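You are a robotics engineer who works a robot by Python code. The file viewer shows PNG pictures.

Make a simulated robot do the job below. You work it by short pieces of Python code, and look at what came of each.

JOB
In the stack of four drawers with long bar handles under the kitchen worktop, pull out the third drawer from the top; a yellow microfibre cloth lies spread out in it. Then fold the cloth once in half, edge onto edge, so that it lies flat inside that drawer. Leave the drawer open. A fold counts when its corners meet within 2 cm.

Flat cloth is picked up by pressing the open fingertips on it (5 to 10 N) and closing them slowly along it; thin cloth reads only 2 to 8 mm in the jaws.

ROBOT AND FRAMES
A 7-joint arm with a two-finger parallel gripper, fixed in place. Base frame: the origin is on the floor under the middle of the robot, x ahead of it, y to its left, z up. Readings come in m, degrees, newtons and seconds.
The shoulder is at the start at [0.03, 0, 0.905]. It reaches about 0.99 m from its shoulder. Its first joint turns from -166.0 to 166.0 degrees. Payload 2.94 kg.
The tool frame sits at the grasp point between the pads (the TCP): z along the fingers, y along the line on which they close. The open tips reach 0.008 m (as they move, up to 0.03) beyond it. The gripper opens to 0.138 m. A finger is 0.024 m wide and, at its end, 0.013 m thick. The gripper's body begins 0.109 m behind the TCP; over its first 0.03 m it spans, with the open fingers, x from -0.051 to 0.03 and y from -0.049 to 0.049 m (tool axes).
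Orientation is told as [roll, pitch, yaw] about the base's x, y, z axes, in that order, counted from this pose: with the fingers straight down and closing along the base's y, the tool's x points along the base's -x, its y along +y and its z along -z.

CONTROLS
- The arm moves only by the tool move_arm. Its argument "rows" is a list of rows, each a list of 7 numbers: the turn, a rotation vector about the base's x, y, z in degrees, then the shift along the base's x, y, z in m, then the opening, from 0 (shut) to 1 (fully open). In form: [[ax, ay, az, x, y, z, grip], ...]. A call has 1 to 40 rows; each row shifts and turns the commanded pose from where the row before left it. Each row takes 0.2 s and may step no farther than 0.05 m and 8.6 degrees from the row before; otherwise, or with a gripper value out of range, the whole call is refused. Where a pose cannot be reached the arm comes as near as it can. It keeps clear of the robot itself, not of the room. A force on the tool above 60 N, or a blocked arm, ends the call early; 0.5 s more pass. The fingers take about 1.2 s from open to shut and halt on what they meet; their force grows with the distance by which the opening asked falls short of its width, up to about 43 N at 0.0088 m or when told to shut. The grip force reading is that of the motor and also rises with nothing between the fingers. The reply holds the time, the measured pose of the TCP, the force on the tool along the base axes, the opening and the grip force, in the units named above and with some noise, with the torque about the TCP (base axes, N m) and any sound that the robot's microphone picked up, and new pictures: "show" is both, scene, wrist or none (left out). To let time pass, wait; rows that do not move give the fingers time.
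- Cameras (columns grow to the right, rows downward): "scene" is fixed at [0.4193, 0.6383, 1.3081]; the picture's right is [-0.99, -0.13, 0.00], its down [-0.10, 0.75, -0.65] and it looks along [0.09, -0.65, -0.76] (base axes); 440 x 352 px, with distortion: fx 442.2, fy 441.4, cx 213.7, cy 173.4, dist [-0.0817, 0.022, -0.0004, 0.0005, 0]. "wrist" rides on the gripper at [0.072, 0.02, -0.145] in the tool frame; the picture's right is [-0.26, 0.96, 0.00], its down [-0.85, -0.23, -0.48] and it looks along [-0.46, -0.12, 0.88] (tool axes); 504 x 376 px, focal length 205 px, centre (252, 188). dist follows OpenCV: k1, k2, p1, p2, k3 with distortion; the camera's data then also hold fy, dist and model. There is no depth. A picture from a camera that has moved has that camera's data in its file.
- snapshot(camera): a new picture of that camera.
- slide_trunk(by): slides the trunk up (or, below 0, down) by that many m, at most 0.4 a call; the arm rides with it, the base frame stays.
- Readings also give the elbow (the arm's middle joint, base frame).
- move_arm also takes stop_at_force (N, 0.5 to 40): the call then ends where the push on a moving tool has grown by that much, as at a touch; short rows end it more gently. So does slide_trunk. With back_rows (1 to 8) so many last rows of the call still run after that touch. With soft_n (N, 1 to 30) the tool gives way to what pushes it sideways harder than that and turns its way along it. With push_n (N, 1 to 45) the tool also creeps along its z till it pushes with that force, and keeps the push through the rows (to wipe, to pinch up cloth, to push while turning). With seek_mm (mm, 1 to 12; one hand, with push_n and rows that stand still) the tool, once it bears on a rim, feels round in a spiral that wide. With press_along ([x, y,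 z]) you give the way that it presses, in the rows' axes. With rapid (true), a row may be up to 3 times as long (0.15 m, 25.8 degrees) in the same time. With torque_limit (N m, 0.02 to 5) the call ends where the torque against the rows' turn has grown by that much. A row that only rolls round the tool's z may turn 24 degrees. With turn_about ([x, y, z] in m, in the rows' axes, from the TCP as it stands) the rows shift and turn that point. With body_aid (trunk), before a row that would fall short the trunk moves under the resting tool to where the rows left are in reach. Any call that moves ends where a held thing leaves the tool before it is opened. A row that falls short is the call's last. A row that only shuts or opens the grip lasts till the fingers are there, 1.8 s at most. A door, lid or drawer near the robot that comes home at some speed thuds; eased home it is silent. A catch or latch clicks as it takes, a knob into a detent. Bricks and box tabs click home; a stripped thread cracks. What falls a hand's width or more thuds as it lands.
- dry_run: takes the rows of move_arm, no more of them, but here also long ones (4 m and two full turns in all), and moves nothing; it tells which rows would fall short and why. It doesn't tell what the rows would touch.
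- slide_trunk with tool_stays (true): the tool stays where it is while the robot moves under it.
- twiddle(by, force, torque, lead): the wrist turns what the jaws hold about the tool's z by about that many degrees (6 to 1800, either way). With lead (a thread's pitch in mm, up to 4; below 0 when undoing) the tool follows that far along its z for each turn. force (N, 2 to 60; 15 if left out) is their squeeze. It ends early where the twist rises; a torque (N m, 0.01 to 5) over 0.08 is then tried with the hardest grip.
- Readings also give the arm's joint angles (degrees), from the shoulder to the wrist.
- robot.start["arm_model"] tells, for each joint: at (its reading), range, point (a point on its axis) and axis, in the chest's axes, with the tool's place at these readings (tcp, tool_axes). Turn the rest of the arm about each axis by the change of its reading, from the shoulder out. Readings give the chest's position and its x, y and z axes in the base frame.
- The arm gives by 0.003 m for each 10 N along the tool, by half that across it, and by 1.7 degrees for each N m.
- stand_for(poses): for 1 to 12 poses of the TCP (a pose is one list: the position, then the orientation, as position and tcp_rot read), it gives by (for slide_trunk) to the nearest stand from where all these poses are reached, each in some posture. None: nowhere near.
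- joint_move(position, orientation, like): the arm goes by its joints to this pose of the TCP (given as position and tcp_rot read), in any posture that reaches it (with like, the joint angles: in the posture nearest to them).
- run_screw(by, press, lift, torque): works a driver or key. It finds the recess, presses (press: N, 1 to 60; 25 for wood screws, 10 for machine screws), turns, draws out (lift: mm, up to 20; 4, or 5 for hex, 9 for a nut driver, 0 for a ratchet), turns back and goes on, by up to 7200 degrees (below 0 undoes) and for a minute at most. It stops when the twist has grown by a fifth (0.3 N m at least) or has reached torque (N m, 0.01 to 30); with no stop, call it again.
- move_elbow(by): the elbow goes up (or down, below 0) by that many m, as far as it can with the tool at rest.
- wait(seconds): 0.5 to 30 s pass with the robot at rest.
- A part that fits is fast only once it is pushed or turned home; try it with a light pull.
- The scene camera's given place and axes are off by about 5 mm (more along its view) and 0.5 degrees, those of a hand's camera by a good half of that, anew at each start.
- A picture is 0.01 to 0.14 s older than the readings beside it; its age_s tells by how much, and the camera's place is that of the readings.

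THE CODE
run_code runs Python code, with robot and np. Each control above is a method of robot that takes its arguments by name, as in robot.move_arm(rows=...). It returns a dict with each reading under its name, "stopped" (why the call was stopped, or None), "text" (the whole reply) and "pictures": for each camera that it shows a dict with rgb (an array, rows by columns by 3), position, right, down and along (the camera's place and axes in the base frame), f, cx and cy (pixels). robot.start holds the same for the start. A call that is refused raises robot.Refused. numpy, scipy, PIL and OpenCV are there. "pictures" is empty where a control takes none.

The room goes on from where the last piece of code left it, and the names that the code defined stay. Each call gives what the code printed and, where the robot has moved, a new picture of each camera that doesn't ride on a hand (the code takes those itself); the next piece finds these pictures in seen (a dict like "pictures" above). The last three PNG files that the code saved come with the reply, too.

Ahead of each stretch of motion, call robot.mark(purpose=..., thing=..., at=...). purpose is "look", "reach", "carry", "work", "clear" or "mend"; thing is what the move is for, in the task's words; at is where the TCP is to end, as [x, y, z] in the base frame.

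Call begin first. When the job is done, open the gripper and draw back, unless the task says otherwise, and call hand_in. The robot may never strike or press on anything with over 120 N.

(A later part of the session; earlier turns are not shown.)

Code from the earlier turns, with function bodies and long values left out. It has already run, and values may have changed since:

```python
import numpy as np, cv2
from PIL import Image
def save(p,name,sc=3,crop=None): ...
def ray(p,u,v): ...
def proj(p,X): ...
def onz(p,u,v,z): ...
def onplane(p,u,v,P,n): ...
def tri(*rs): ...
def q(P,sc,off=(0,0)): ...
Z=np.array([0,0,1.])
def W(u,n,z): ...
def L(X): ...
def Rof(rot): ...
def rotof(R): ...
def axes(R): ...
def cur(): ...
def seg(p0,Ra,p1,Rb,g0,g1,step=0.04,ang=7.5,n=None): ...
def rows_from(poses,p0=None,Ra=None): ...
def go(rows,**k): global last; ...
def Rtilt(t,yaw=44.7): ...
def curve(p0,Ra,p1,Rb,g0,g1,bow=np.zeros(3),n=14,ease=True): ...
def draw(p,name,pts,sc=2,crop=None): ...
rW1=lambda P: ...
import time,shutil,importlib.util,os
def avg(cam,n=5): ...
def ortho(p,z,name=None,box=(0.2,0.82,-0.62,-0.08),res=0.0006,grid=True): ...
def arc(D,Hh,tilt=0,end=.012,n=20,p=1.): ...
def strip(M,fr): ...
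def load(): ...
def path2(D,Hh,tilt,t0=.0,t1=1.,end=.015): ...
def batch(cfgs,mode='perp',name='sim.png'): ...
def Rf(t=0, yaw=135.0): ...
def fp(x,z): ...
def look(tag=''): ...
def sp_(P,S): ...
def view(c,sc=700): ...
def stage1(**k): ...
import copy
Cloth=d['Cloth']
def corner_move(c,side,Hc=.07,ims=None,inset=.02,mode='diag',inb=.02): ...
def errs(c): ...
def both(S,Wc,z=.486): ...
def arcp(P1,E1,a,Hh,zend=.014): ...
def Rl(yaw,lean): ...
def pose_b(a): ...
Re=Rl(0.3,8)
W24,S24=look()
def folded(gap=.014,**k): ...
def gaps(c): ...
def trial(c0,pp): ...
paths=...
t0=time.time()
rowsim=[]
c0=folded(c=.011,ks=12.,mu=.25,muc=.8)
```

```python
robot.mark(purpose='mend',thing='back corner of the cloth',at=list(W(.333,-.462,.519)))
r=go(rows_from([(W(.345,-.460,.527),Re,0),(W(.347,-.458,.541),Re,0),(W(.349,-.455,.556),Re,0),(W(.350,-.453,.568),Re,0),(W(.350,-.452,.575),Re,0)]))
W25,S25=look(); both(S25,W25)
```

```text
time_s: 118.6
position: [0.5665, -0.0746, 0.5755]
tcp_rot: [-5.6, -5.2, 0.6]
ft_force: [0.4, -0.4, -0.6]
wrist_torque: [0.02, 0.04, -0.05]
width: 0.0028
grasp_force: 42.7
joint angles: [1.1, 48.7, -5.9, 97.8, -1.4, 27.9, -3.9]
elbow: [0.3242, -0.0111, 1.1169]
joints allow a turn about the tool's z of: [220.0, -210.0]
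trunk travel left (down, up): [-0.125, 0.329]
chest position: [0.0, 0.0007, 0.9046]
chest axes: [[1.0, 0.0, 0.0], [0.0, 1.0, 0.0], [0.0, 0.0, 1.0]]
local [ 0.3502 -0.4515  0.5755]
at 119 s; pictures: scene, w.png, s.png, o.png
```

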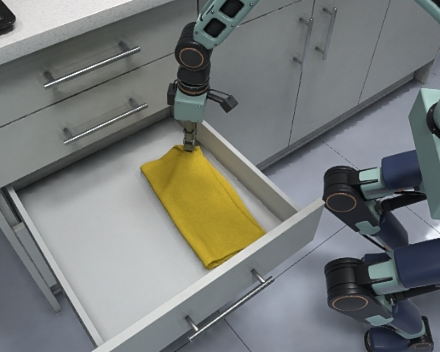

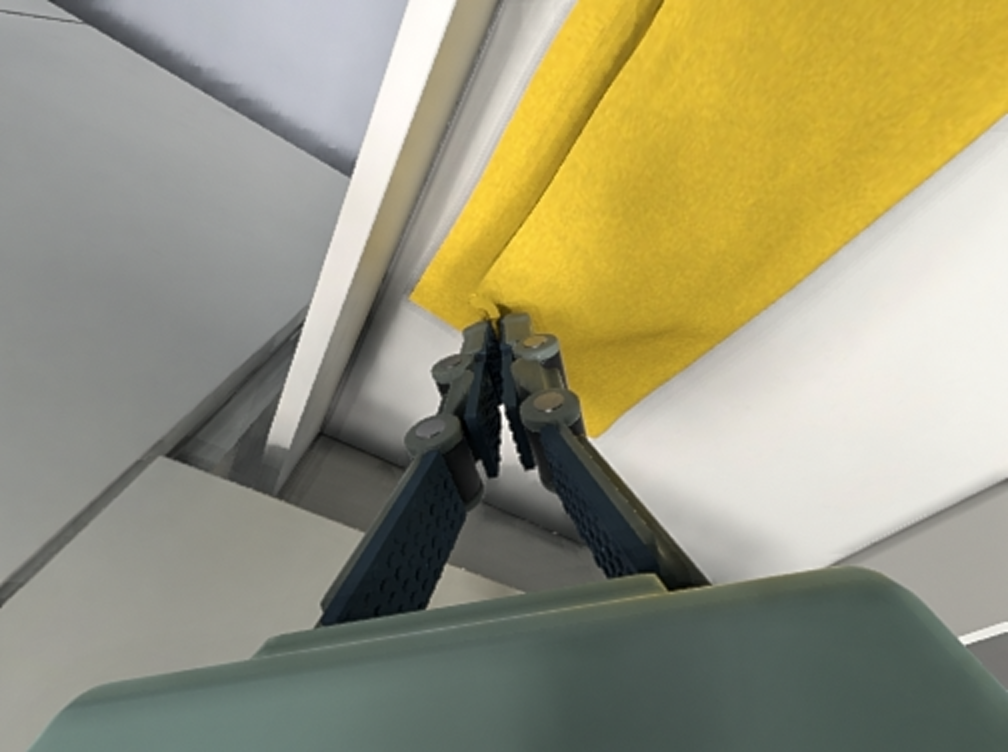

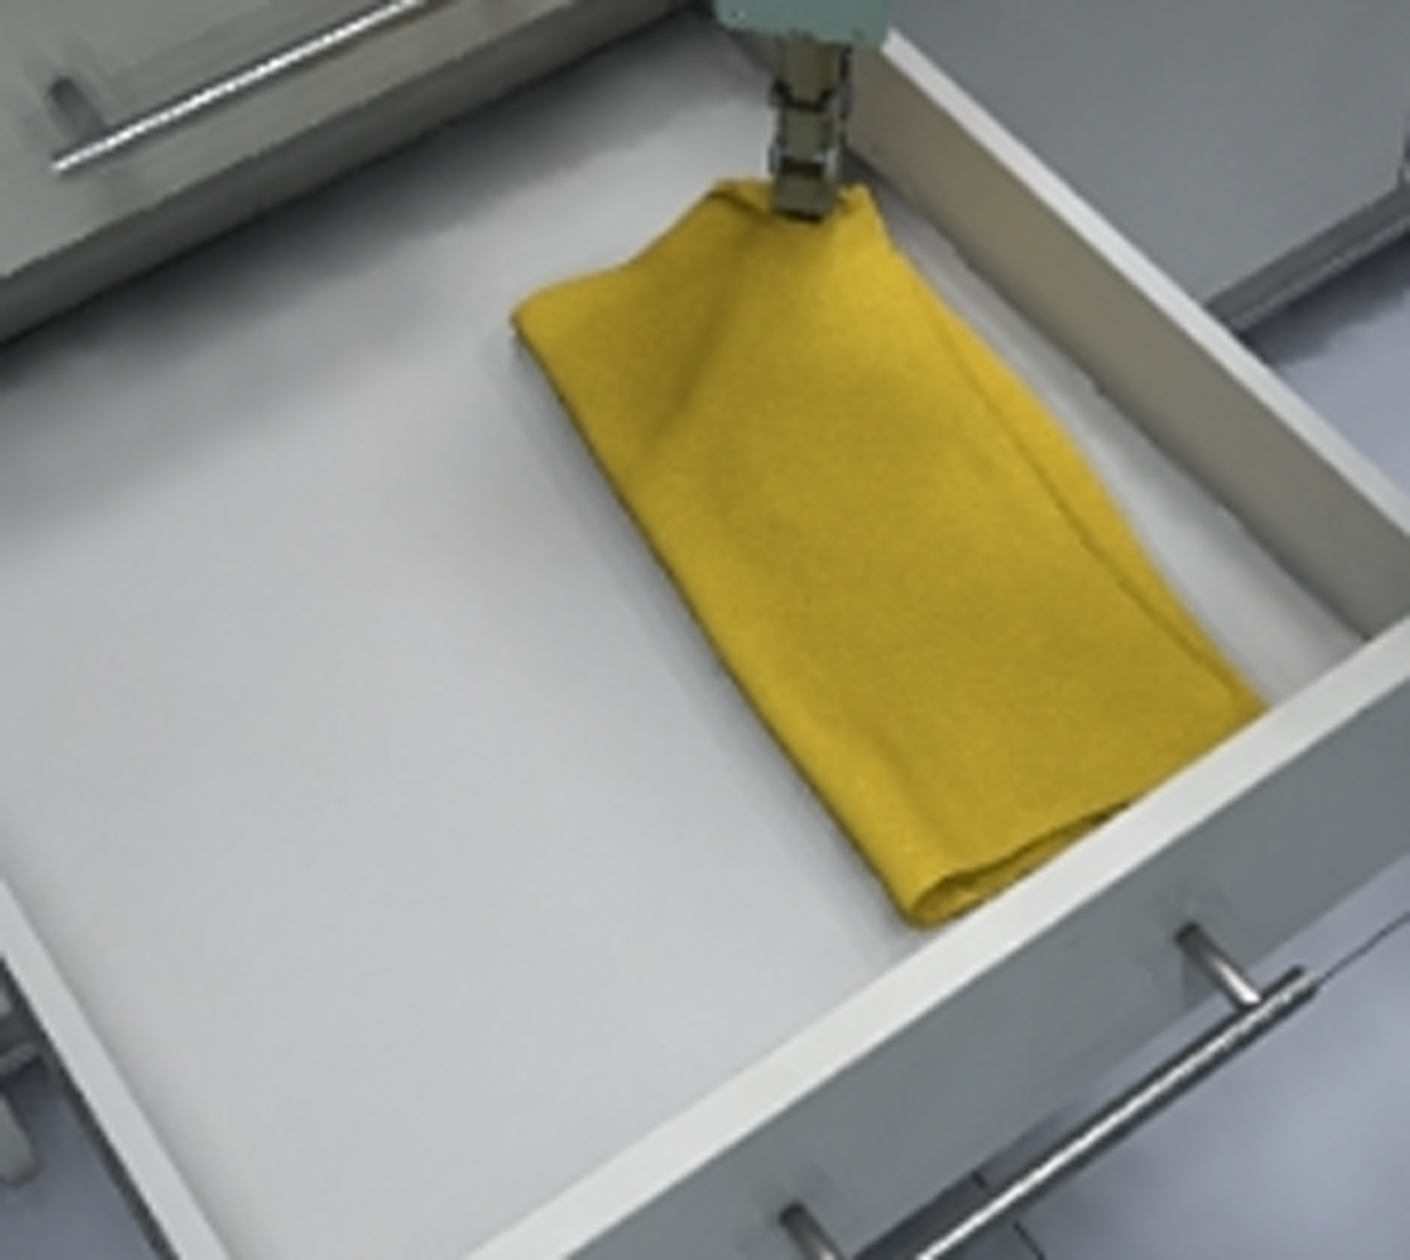

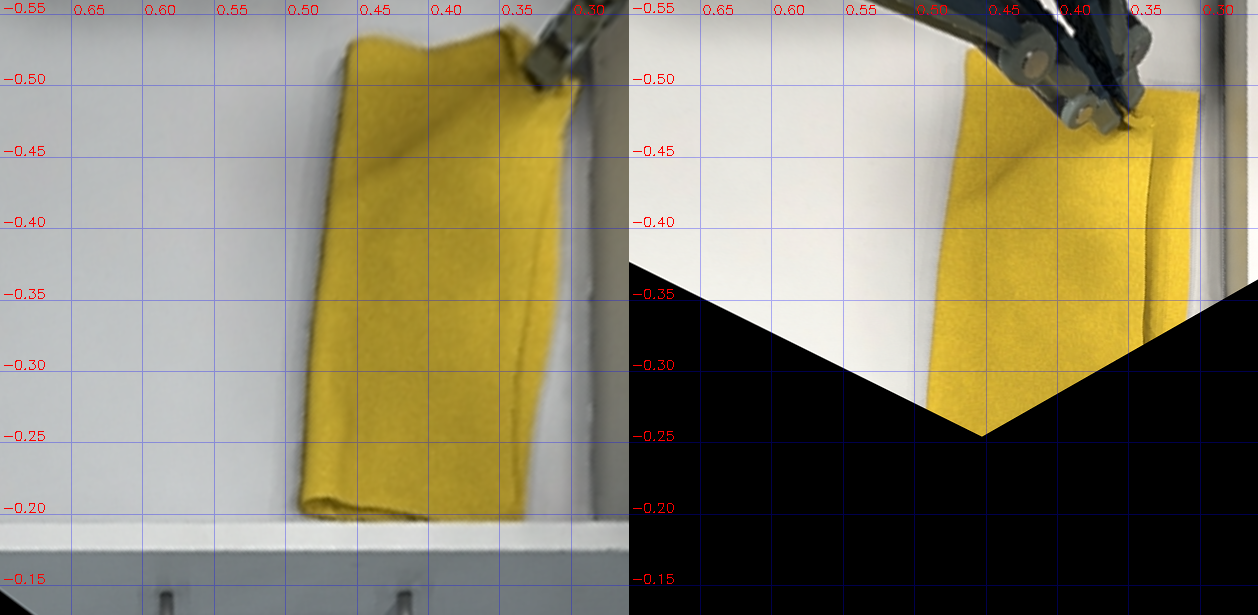

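```python
r=go(rows_from([(W(.346,-.453,.575),Re,0),(W(.340,-.455,.569),Re,0),(W(.336,-.4575,.557),Re,0),(W(.3335,-.460,.542),Re,0),(W(.3325,-.4615,.528),Re,0),(W(.3325,-.462,.519),Re,0)]))
W26,S26=look(); both(S26,W26)
print('BR',L(onz(W26,*q((430,330),2),.485)))
```

```text
time_s: 120.3
position: [0.5614, -0.0938, 0.5186]
tcp_rot: [-6.0, -5.8, 0.5]
ft_force: [0.5, 0.3, -0.2]
wrist_torque: [0.02, -0.01, -0.03]
width: 0.0028
grasp_force: 42.6
joint angles: [3.2, 55.5, -5.7, 97.1, -1.6, 21.1, -4.9]
elbow: [0.3445, -0.0233, 1.0803]
joints allow a turn about the tool's z of: [230.0, -210.0]
trunk travel left (down, up): [-0.125, 0.329]
chest position: [0.0, 0.0007, 0.9046]
chest axes: [[1.0, 0.0, 0.0], [0.0, 1.0, 0.0], [0.0, 0.0, 1.0]]
local [ 0.3331 -0.4616  0.5186]
BR [ 0.3007 -0.4825  0.485 ]
at 120 s; pictures: scene, w.png, s.png, o.png
```

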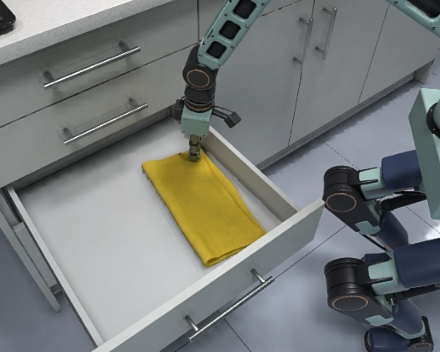

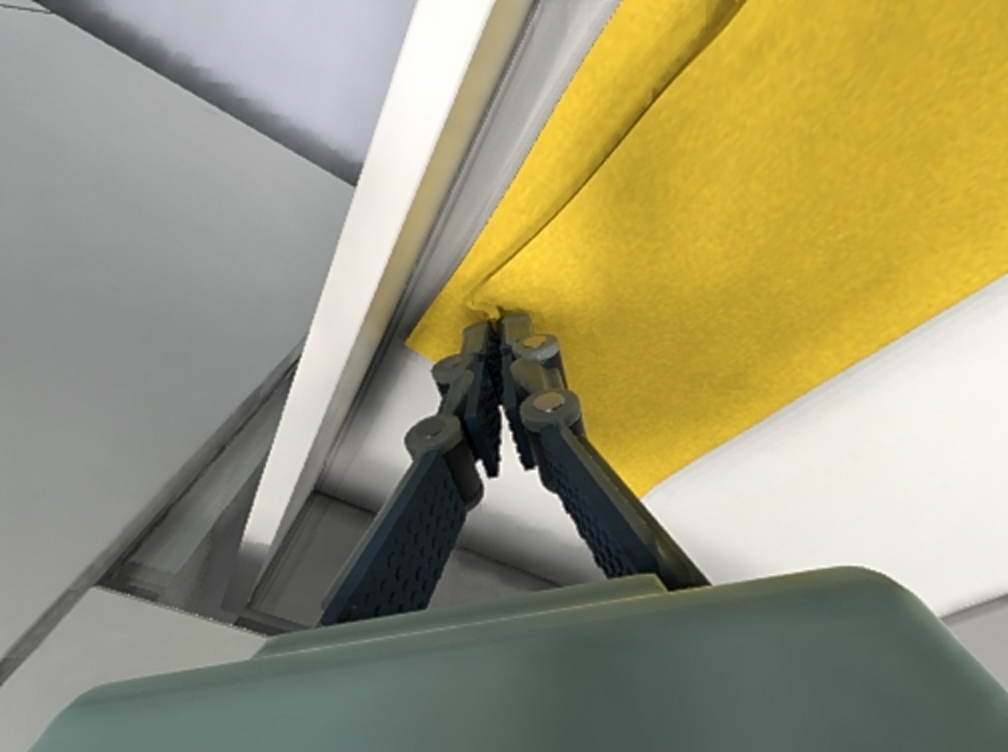

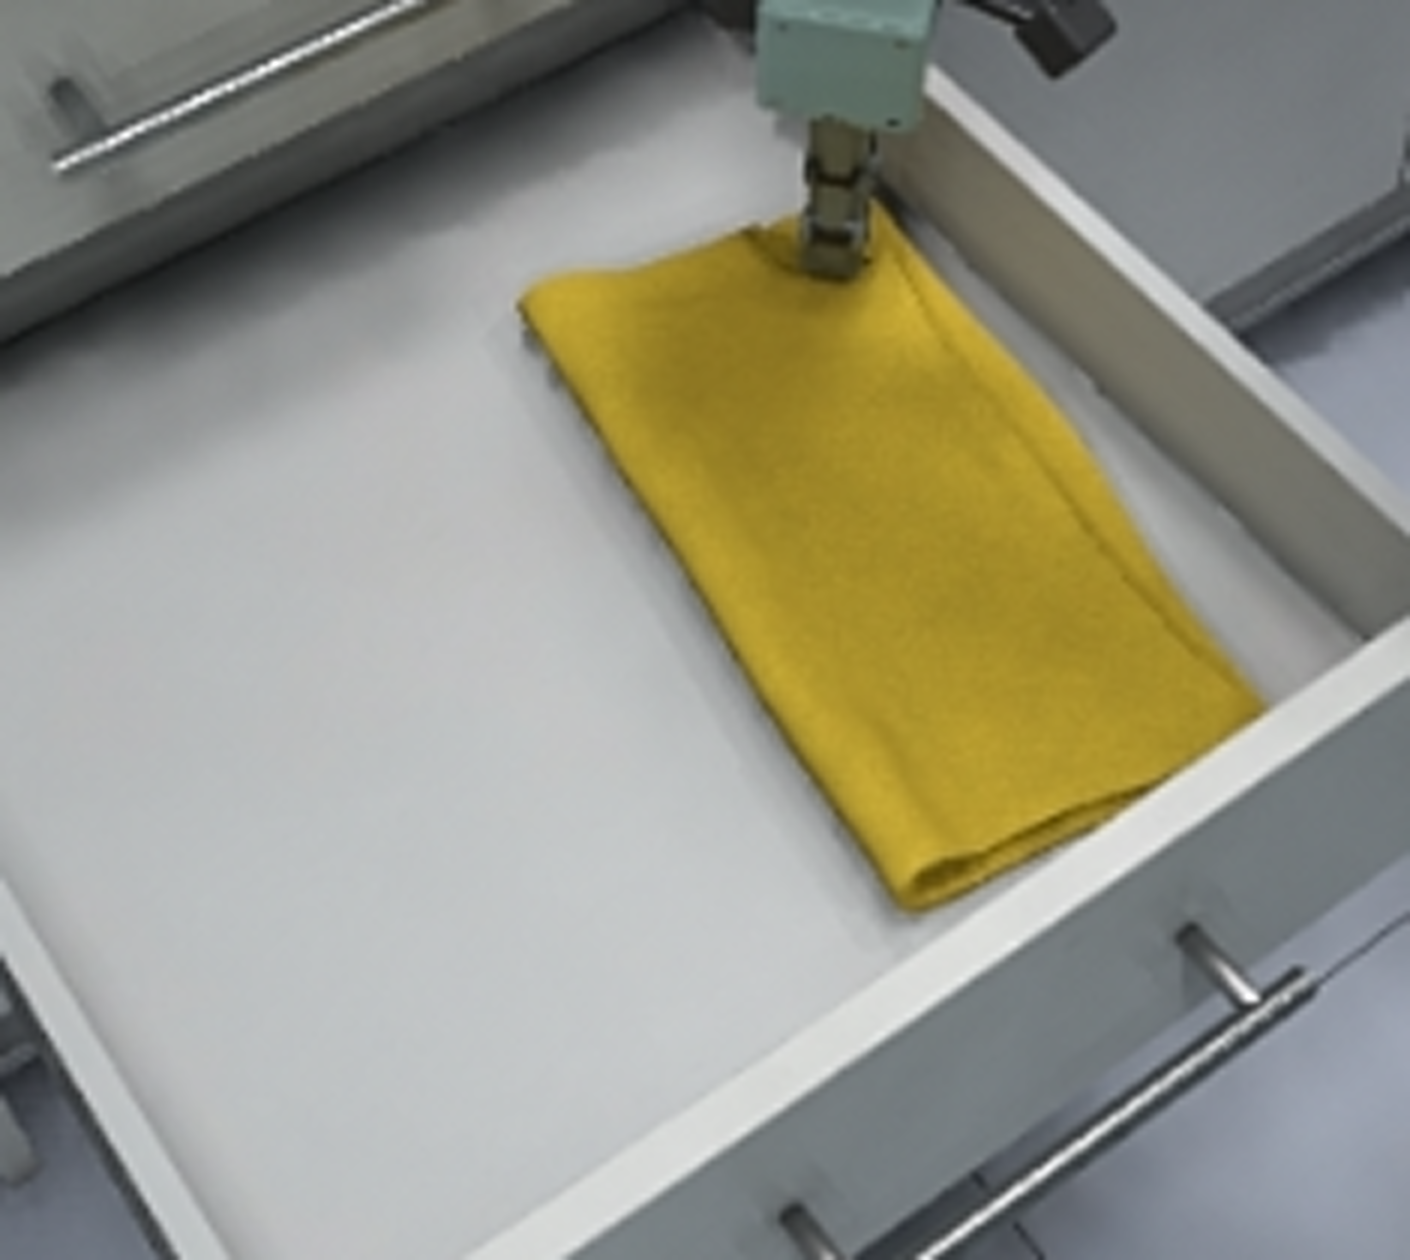

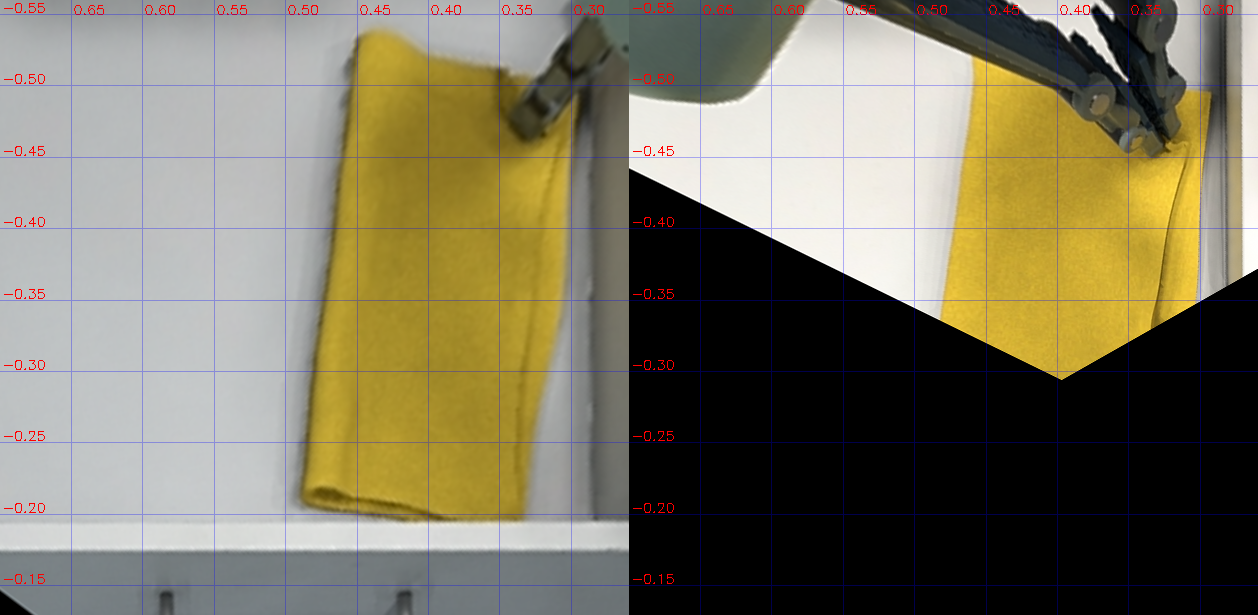

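```python
robot.mark(purpose='clear',thing='yellow microfibre cloth',at=list(W(.40,-.26,.73)))
r=go([[0,0,0,0,0,0,.08],[0,0,0,0,0,0,.17]])
p0,Ra=cur()
r=go(rows_from([(W(.3335,-.4605,.53),Re,.17),(W(.336,-.456,.552),Re,.17),(W(.342,-.448,.578),Re,.17)]))
W27,S27=look(); both(S27,W27)
```

```text
time_s: 121.2
position: [0.5613, -0.0939, 0.519]
tcp_rot: [-5.9, -6.0, 0.4]
ft_force: [-0.1, -0.3, 1.0]
mean force: [0.11, -0.16, 0.41]
wrist_torque: [0.03, -0.03, -0.03]
width: 0.023
grasp_force: 0.1
joint angles: [3.2, 55.4, -5.7, 97.2, -1.6, 21.0, -4.8]
elbow: [0.3445, -0.0233, 1.0803]
joints allow a turn about the tool's z of: [230.0, -210.0]
trunk travel left (down, up): [-0.125, 0.329]
chest position: [0.0, 0.0007, 0.9046]
chest axes: [[1.0, 0.0, 0.0], [0.0, 1.0, 0.0], [0.0, 0.0, 1.0]]
local [ 0.3329 -0.4616  0.519 ]
time_s: 122.3
position: [0.5588, -0.0793, 0.5792]
tcp_rot: [-5.6, -5.5, 0.9]
ft_force: [-0.4, 0.3, -0.6]
wrist_torque: [-0.01, -0.02, 0.01]
width: 0.023
grasp_force: 0.0
joint angles: [1.8, 47.4, -5.7, 100.1, -1.8, 26.8, -4.5]
elbow: [0.3191, -0.0081, 1.1255]
joints allow a turn about the tool's z of: [230.0, -210.0]
trunk travel left (down, up): [-0.125, 0.329]
chest position: [0.0, 0.0007, 0.9045]
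chest axes: [[1.0, 0.0, -0.0001], [0.0, 1.0, 0.0], [0.0001, 0.0, 1.0]]
local [ 0.3414 -0.4494  0.5792]
at 122 s; pictures: scene, w.png, s.png, o.png
```

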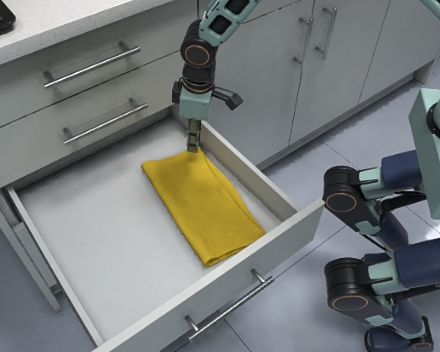

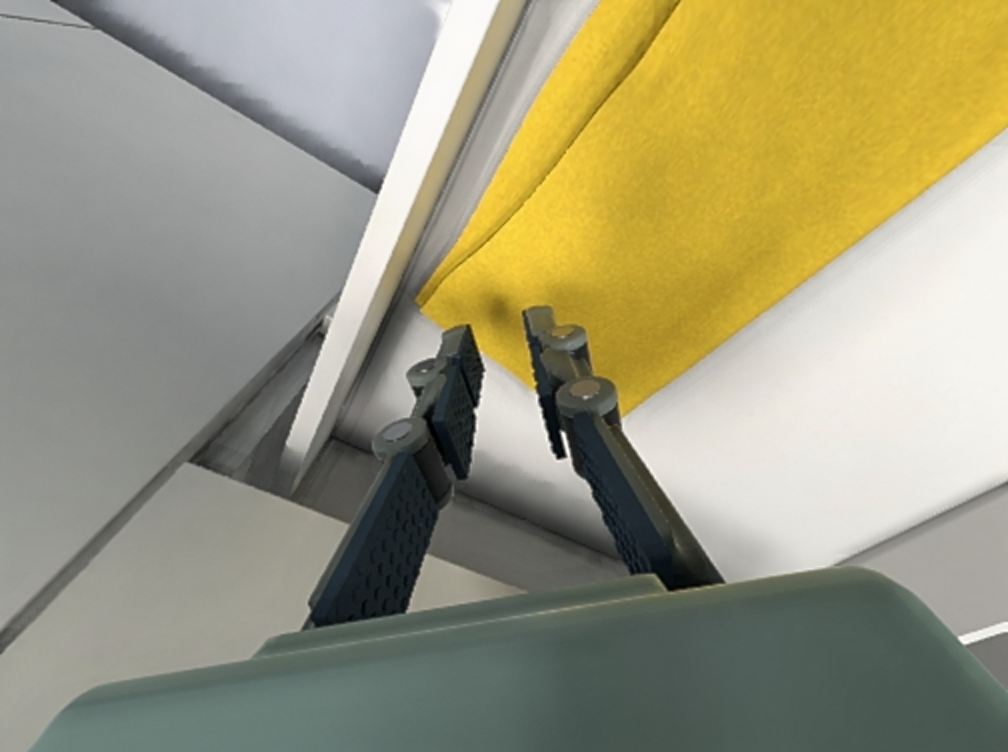

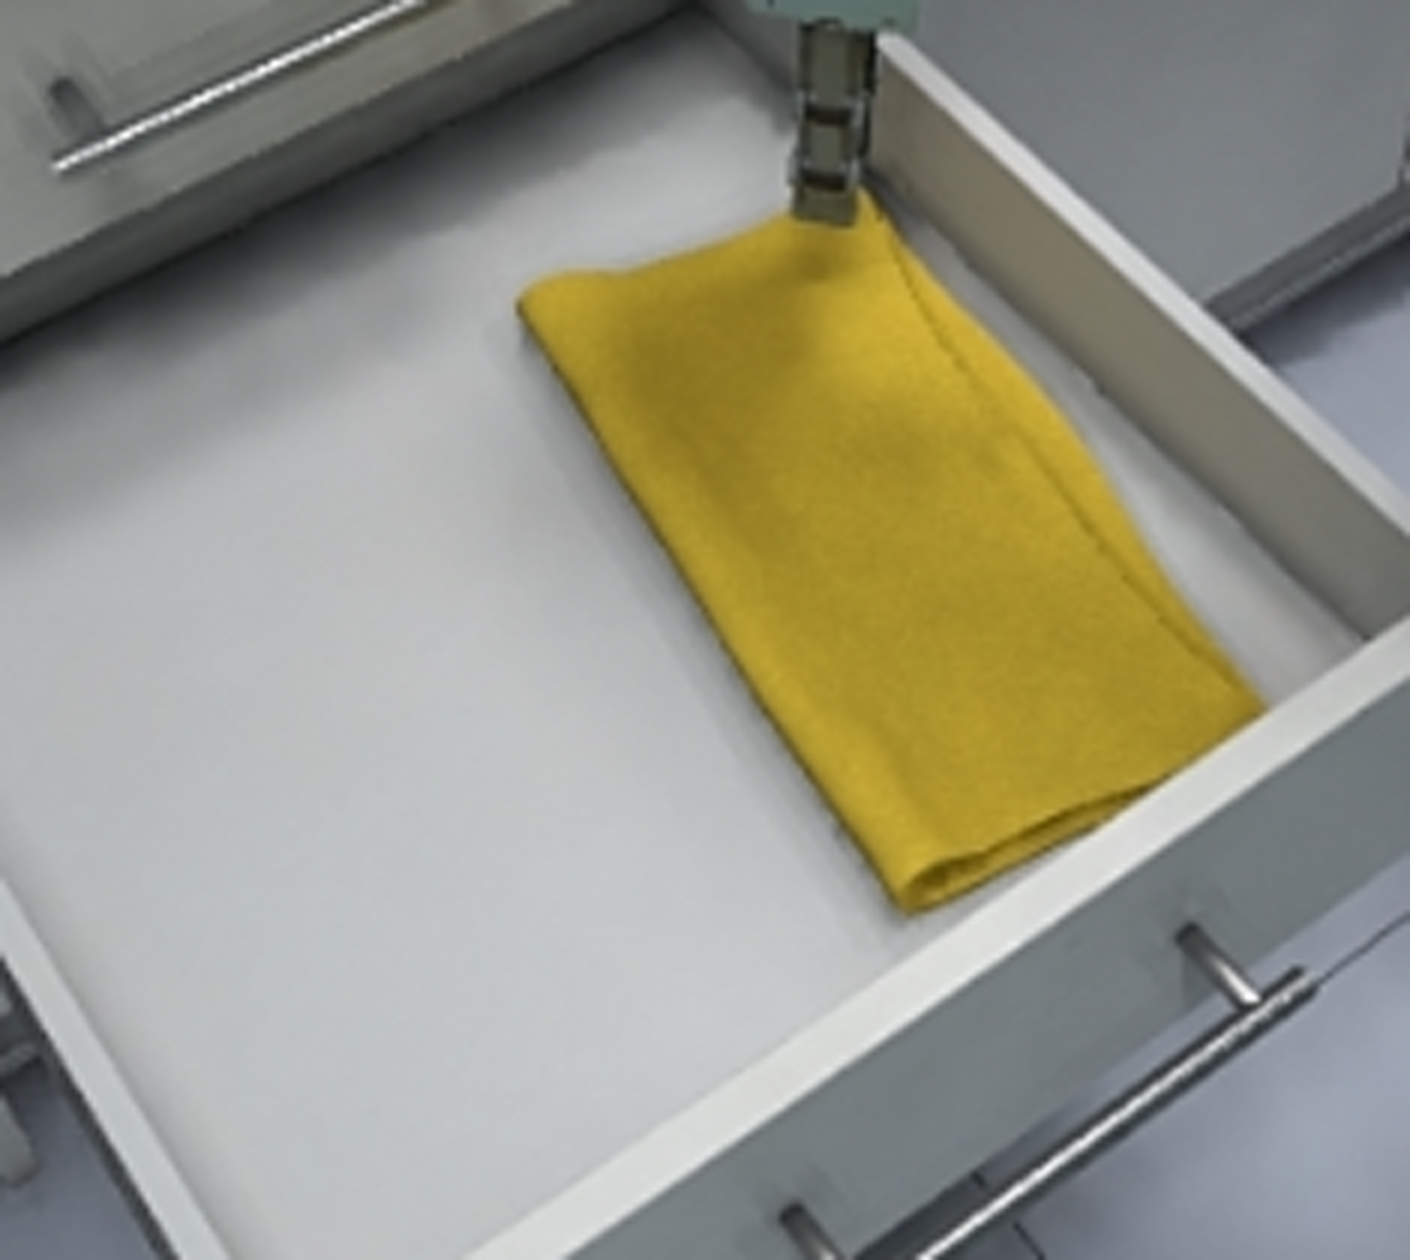

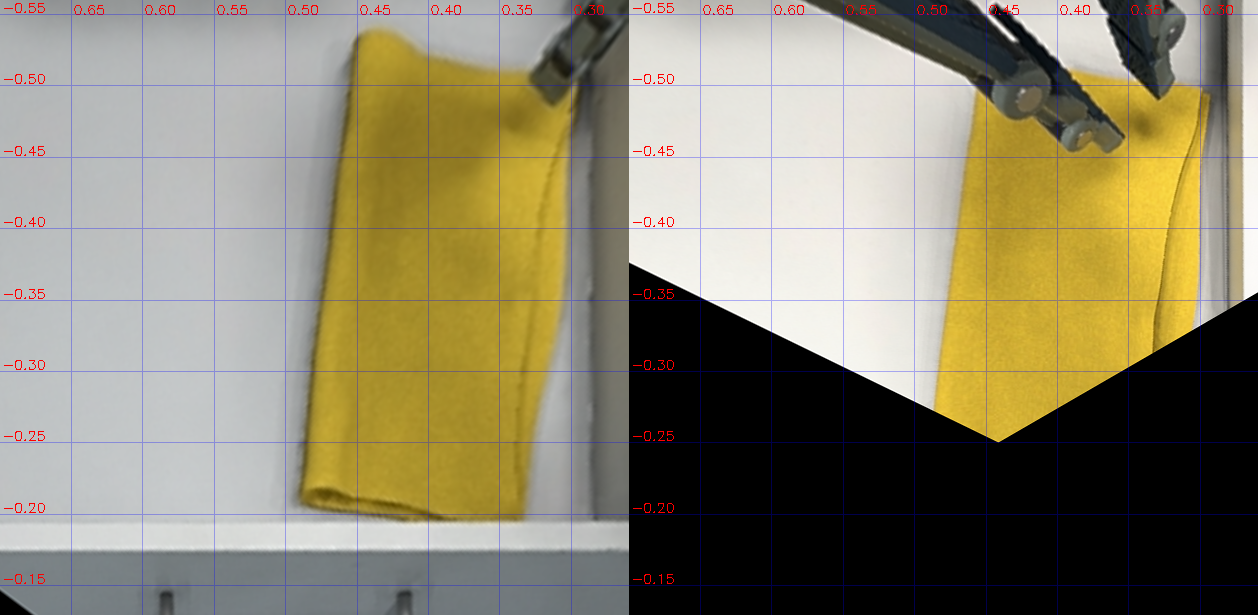

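```python
p0,Ra=cur()
poses=curve(p0,Ra,W(.41,-.23,.73),Rl(10,0),.17,1,bow=Z*.025,n=9)
poses=[(p,R,g) for (p,R,_),g in zip(poses,[.17,.17,.3,.46,.62,.78,.92,1,1])]
r=go(rows_from(poses))
W28=avg('wrist',6); S28=avg('scene',6)
save(W28,'w.png',2); save(S28,'s.png',3)
im=np.hstack([ortho(W27,.487,box=(.27,.39,-.53,-.41),res=.0002),ortho(W28,.487,box=(.28,.40,-.26,-.14),res=.0002)[:600,:600]]);Image.fromarray(im).save('o.png')
```

```text
time_s: 124.5
position: [0.4548, 0.123, 0.7275]
tcp_rot: [-0.1, 0.0, 9.9]
ft_force: [0.2, -0.4, -0.1]
wrist_torque: [0.01, -0.01, -0.02]
width: 0.1375
grasp_force: 0.0
joint angles: [-16.0, 22.7, 0.3, 112.3, -0.3, 45.0, 6.7]
elbow: [0.1938, 0.0487, 1.2252]
joints allow a turn about the tool's z of: [220.0, -230.0]
trunk travel left (down, up): [-0.125, 0.329]
chest position: [0.0, 0.0007, 0.9046]
chest axes: [[1.0, 0.0, 0.0], [0.0, 1.0, 0.0], [0.0, 0.0, 1.0]]
local [ 0.4098 -0.2325  0.7275]
Traceback (most recent call last):
  File "code51", line 8, in <module>
    im=np.hstack([ortho(W27,.487,box=(.27,.39,-.53,-.41),res=.0002),ortho(W28,.487,box=(.28,.40,-.26,-.14),res=.0002)[:600,:600]]);Image.fromarray(im).save('o.png')
ValueError: all the input array dimensions except for the concatenation axis must match exactly, but along dimension 0, the array at index 0 has size 601 and the array at index 1 has size 600
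at 125 s; pictures: scene, w.png, s.png
```

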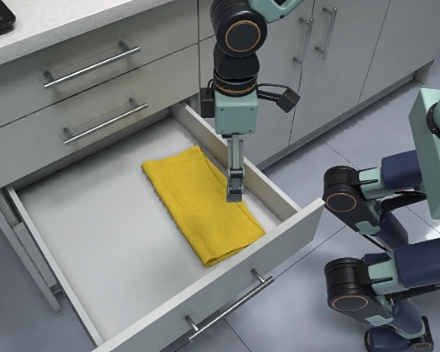

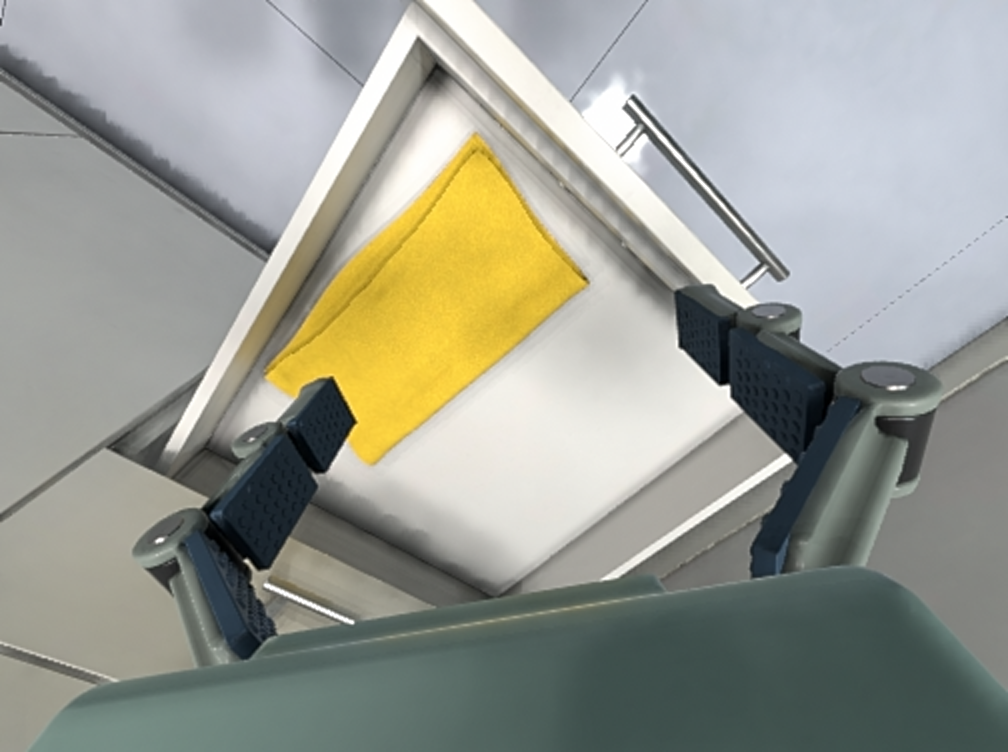

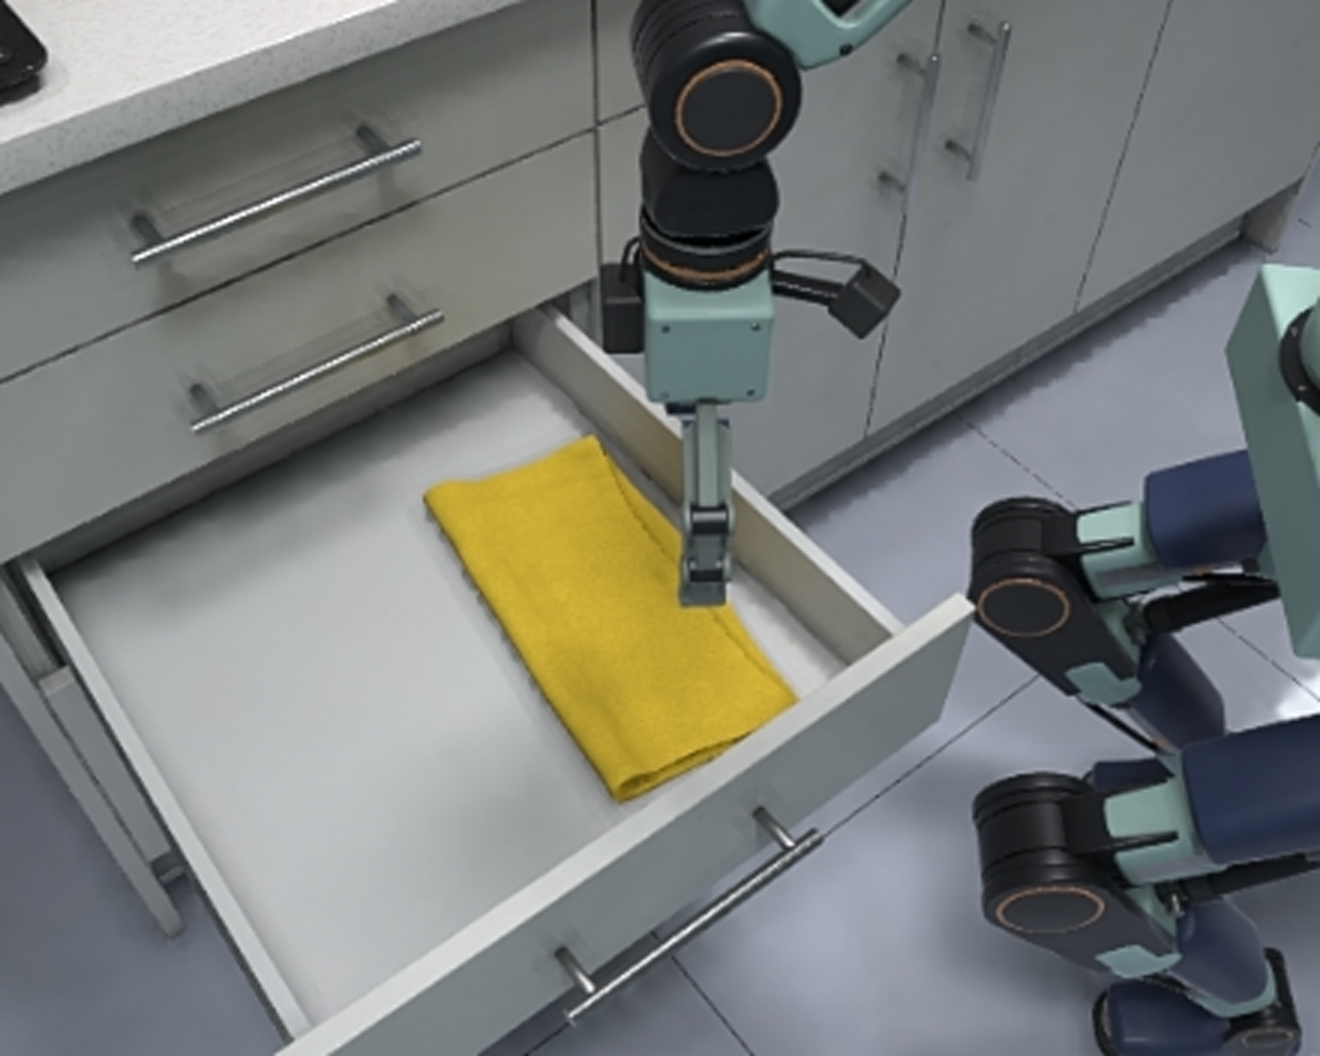

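```python
a=ortho(W27,.487,box=(.27,.39,-.53,-.41),res=.0002)[:598,:598]; b=ortho(W28,.487,box=(.28,.40,-.26,-.14),res=.0002)[:598,:598]
Image.fromarray(np.hstack([a,b])).save('o.png')
ortho(W28,.487,'o2.png',box=(.26,.55,-.56,-.14),res=.0005)
print('front gap',np.linalg.norm(onz(W28,*q((476,133),2),.485)-onz(W28,*q((478,148),2),.489)))
print('back gap',np.linalg.norm(onz(W27,*q((415,299),2),.485)-onz(W27,*q((420,309),2),.489)))
```

```text
front gap 0.011561844340568948
back gap 0.007090346120345059
at 125 s; pictures: o.png, o2.png
```

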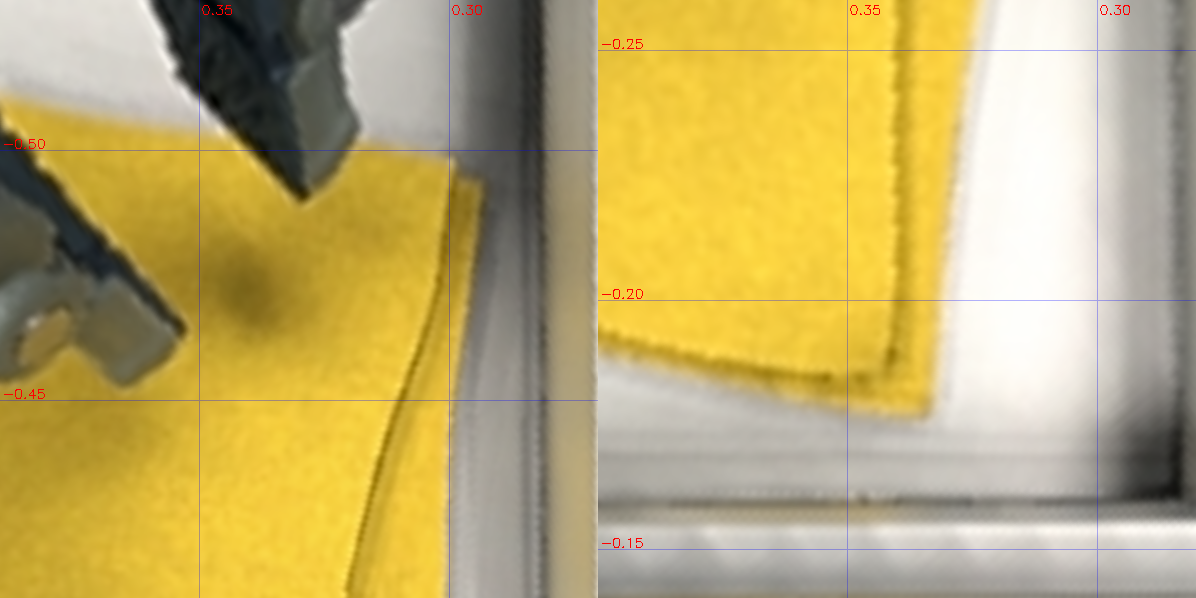

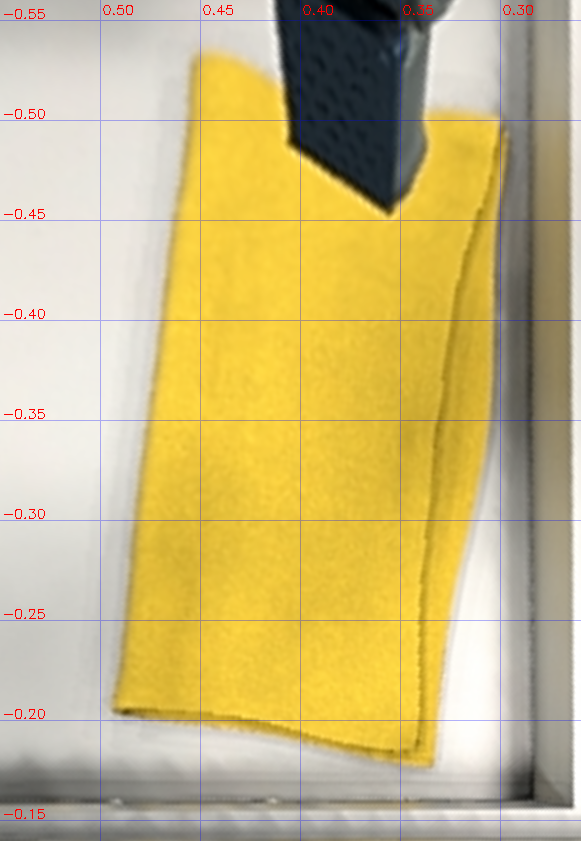

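Request:
hand_in()

```text
Handed in.
```

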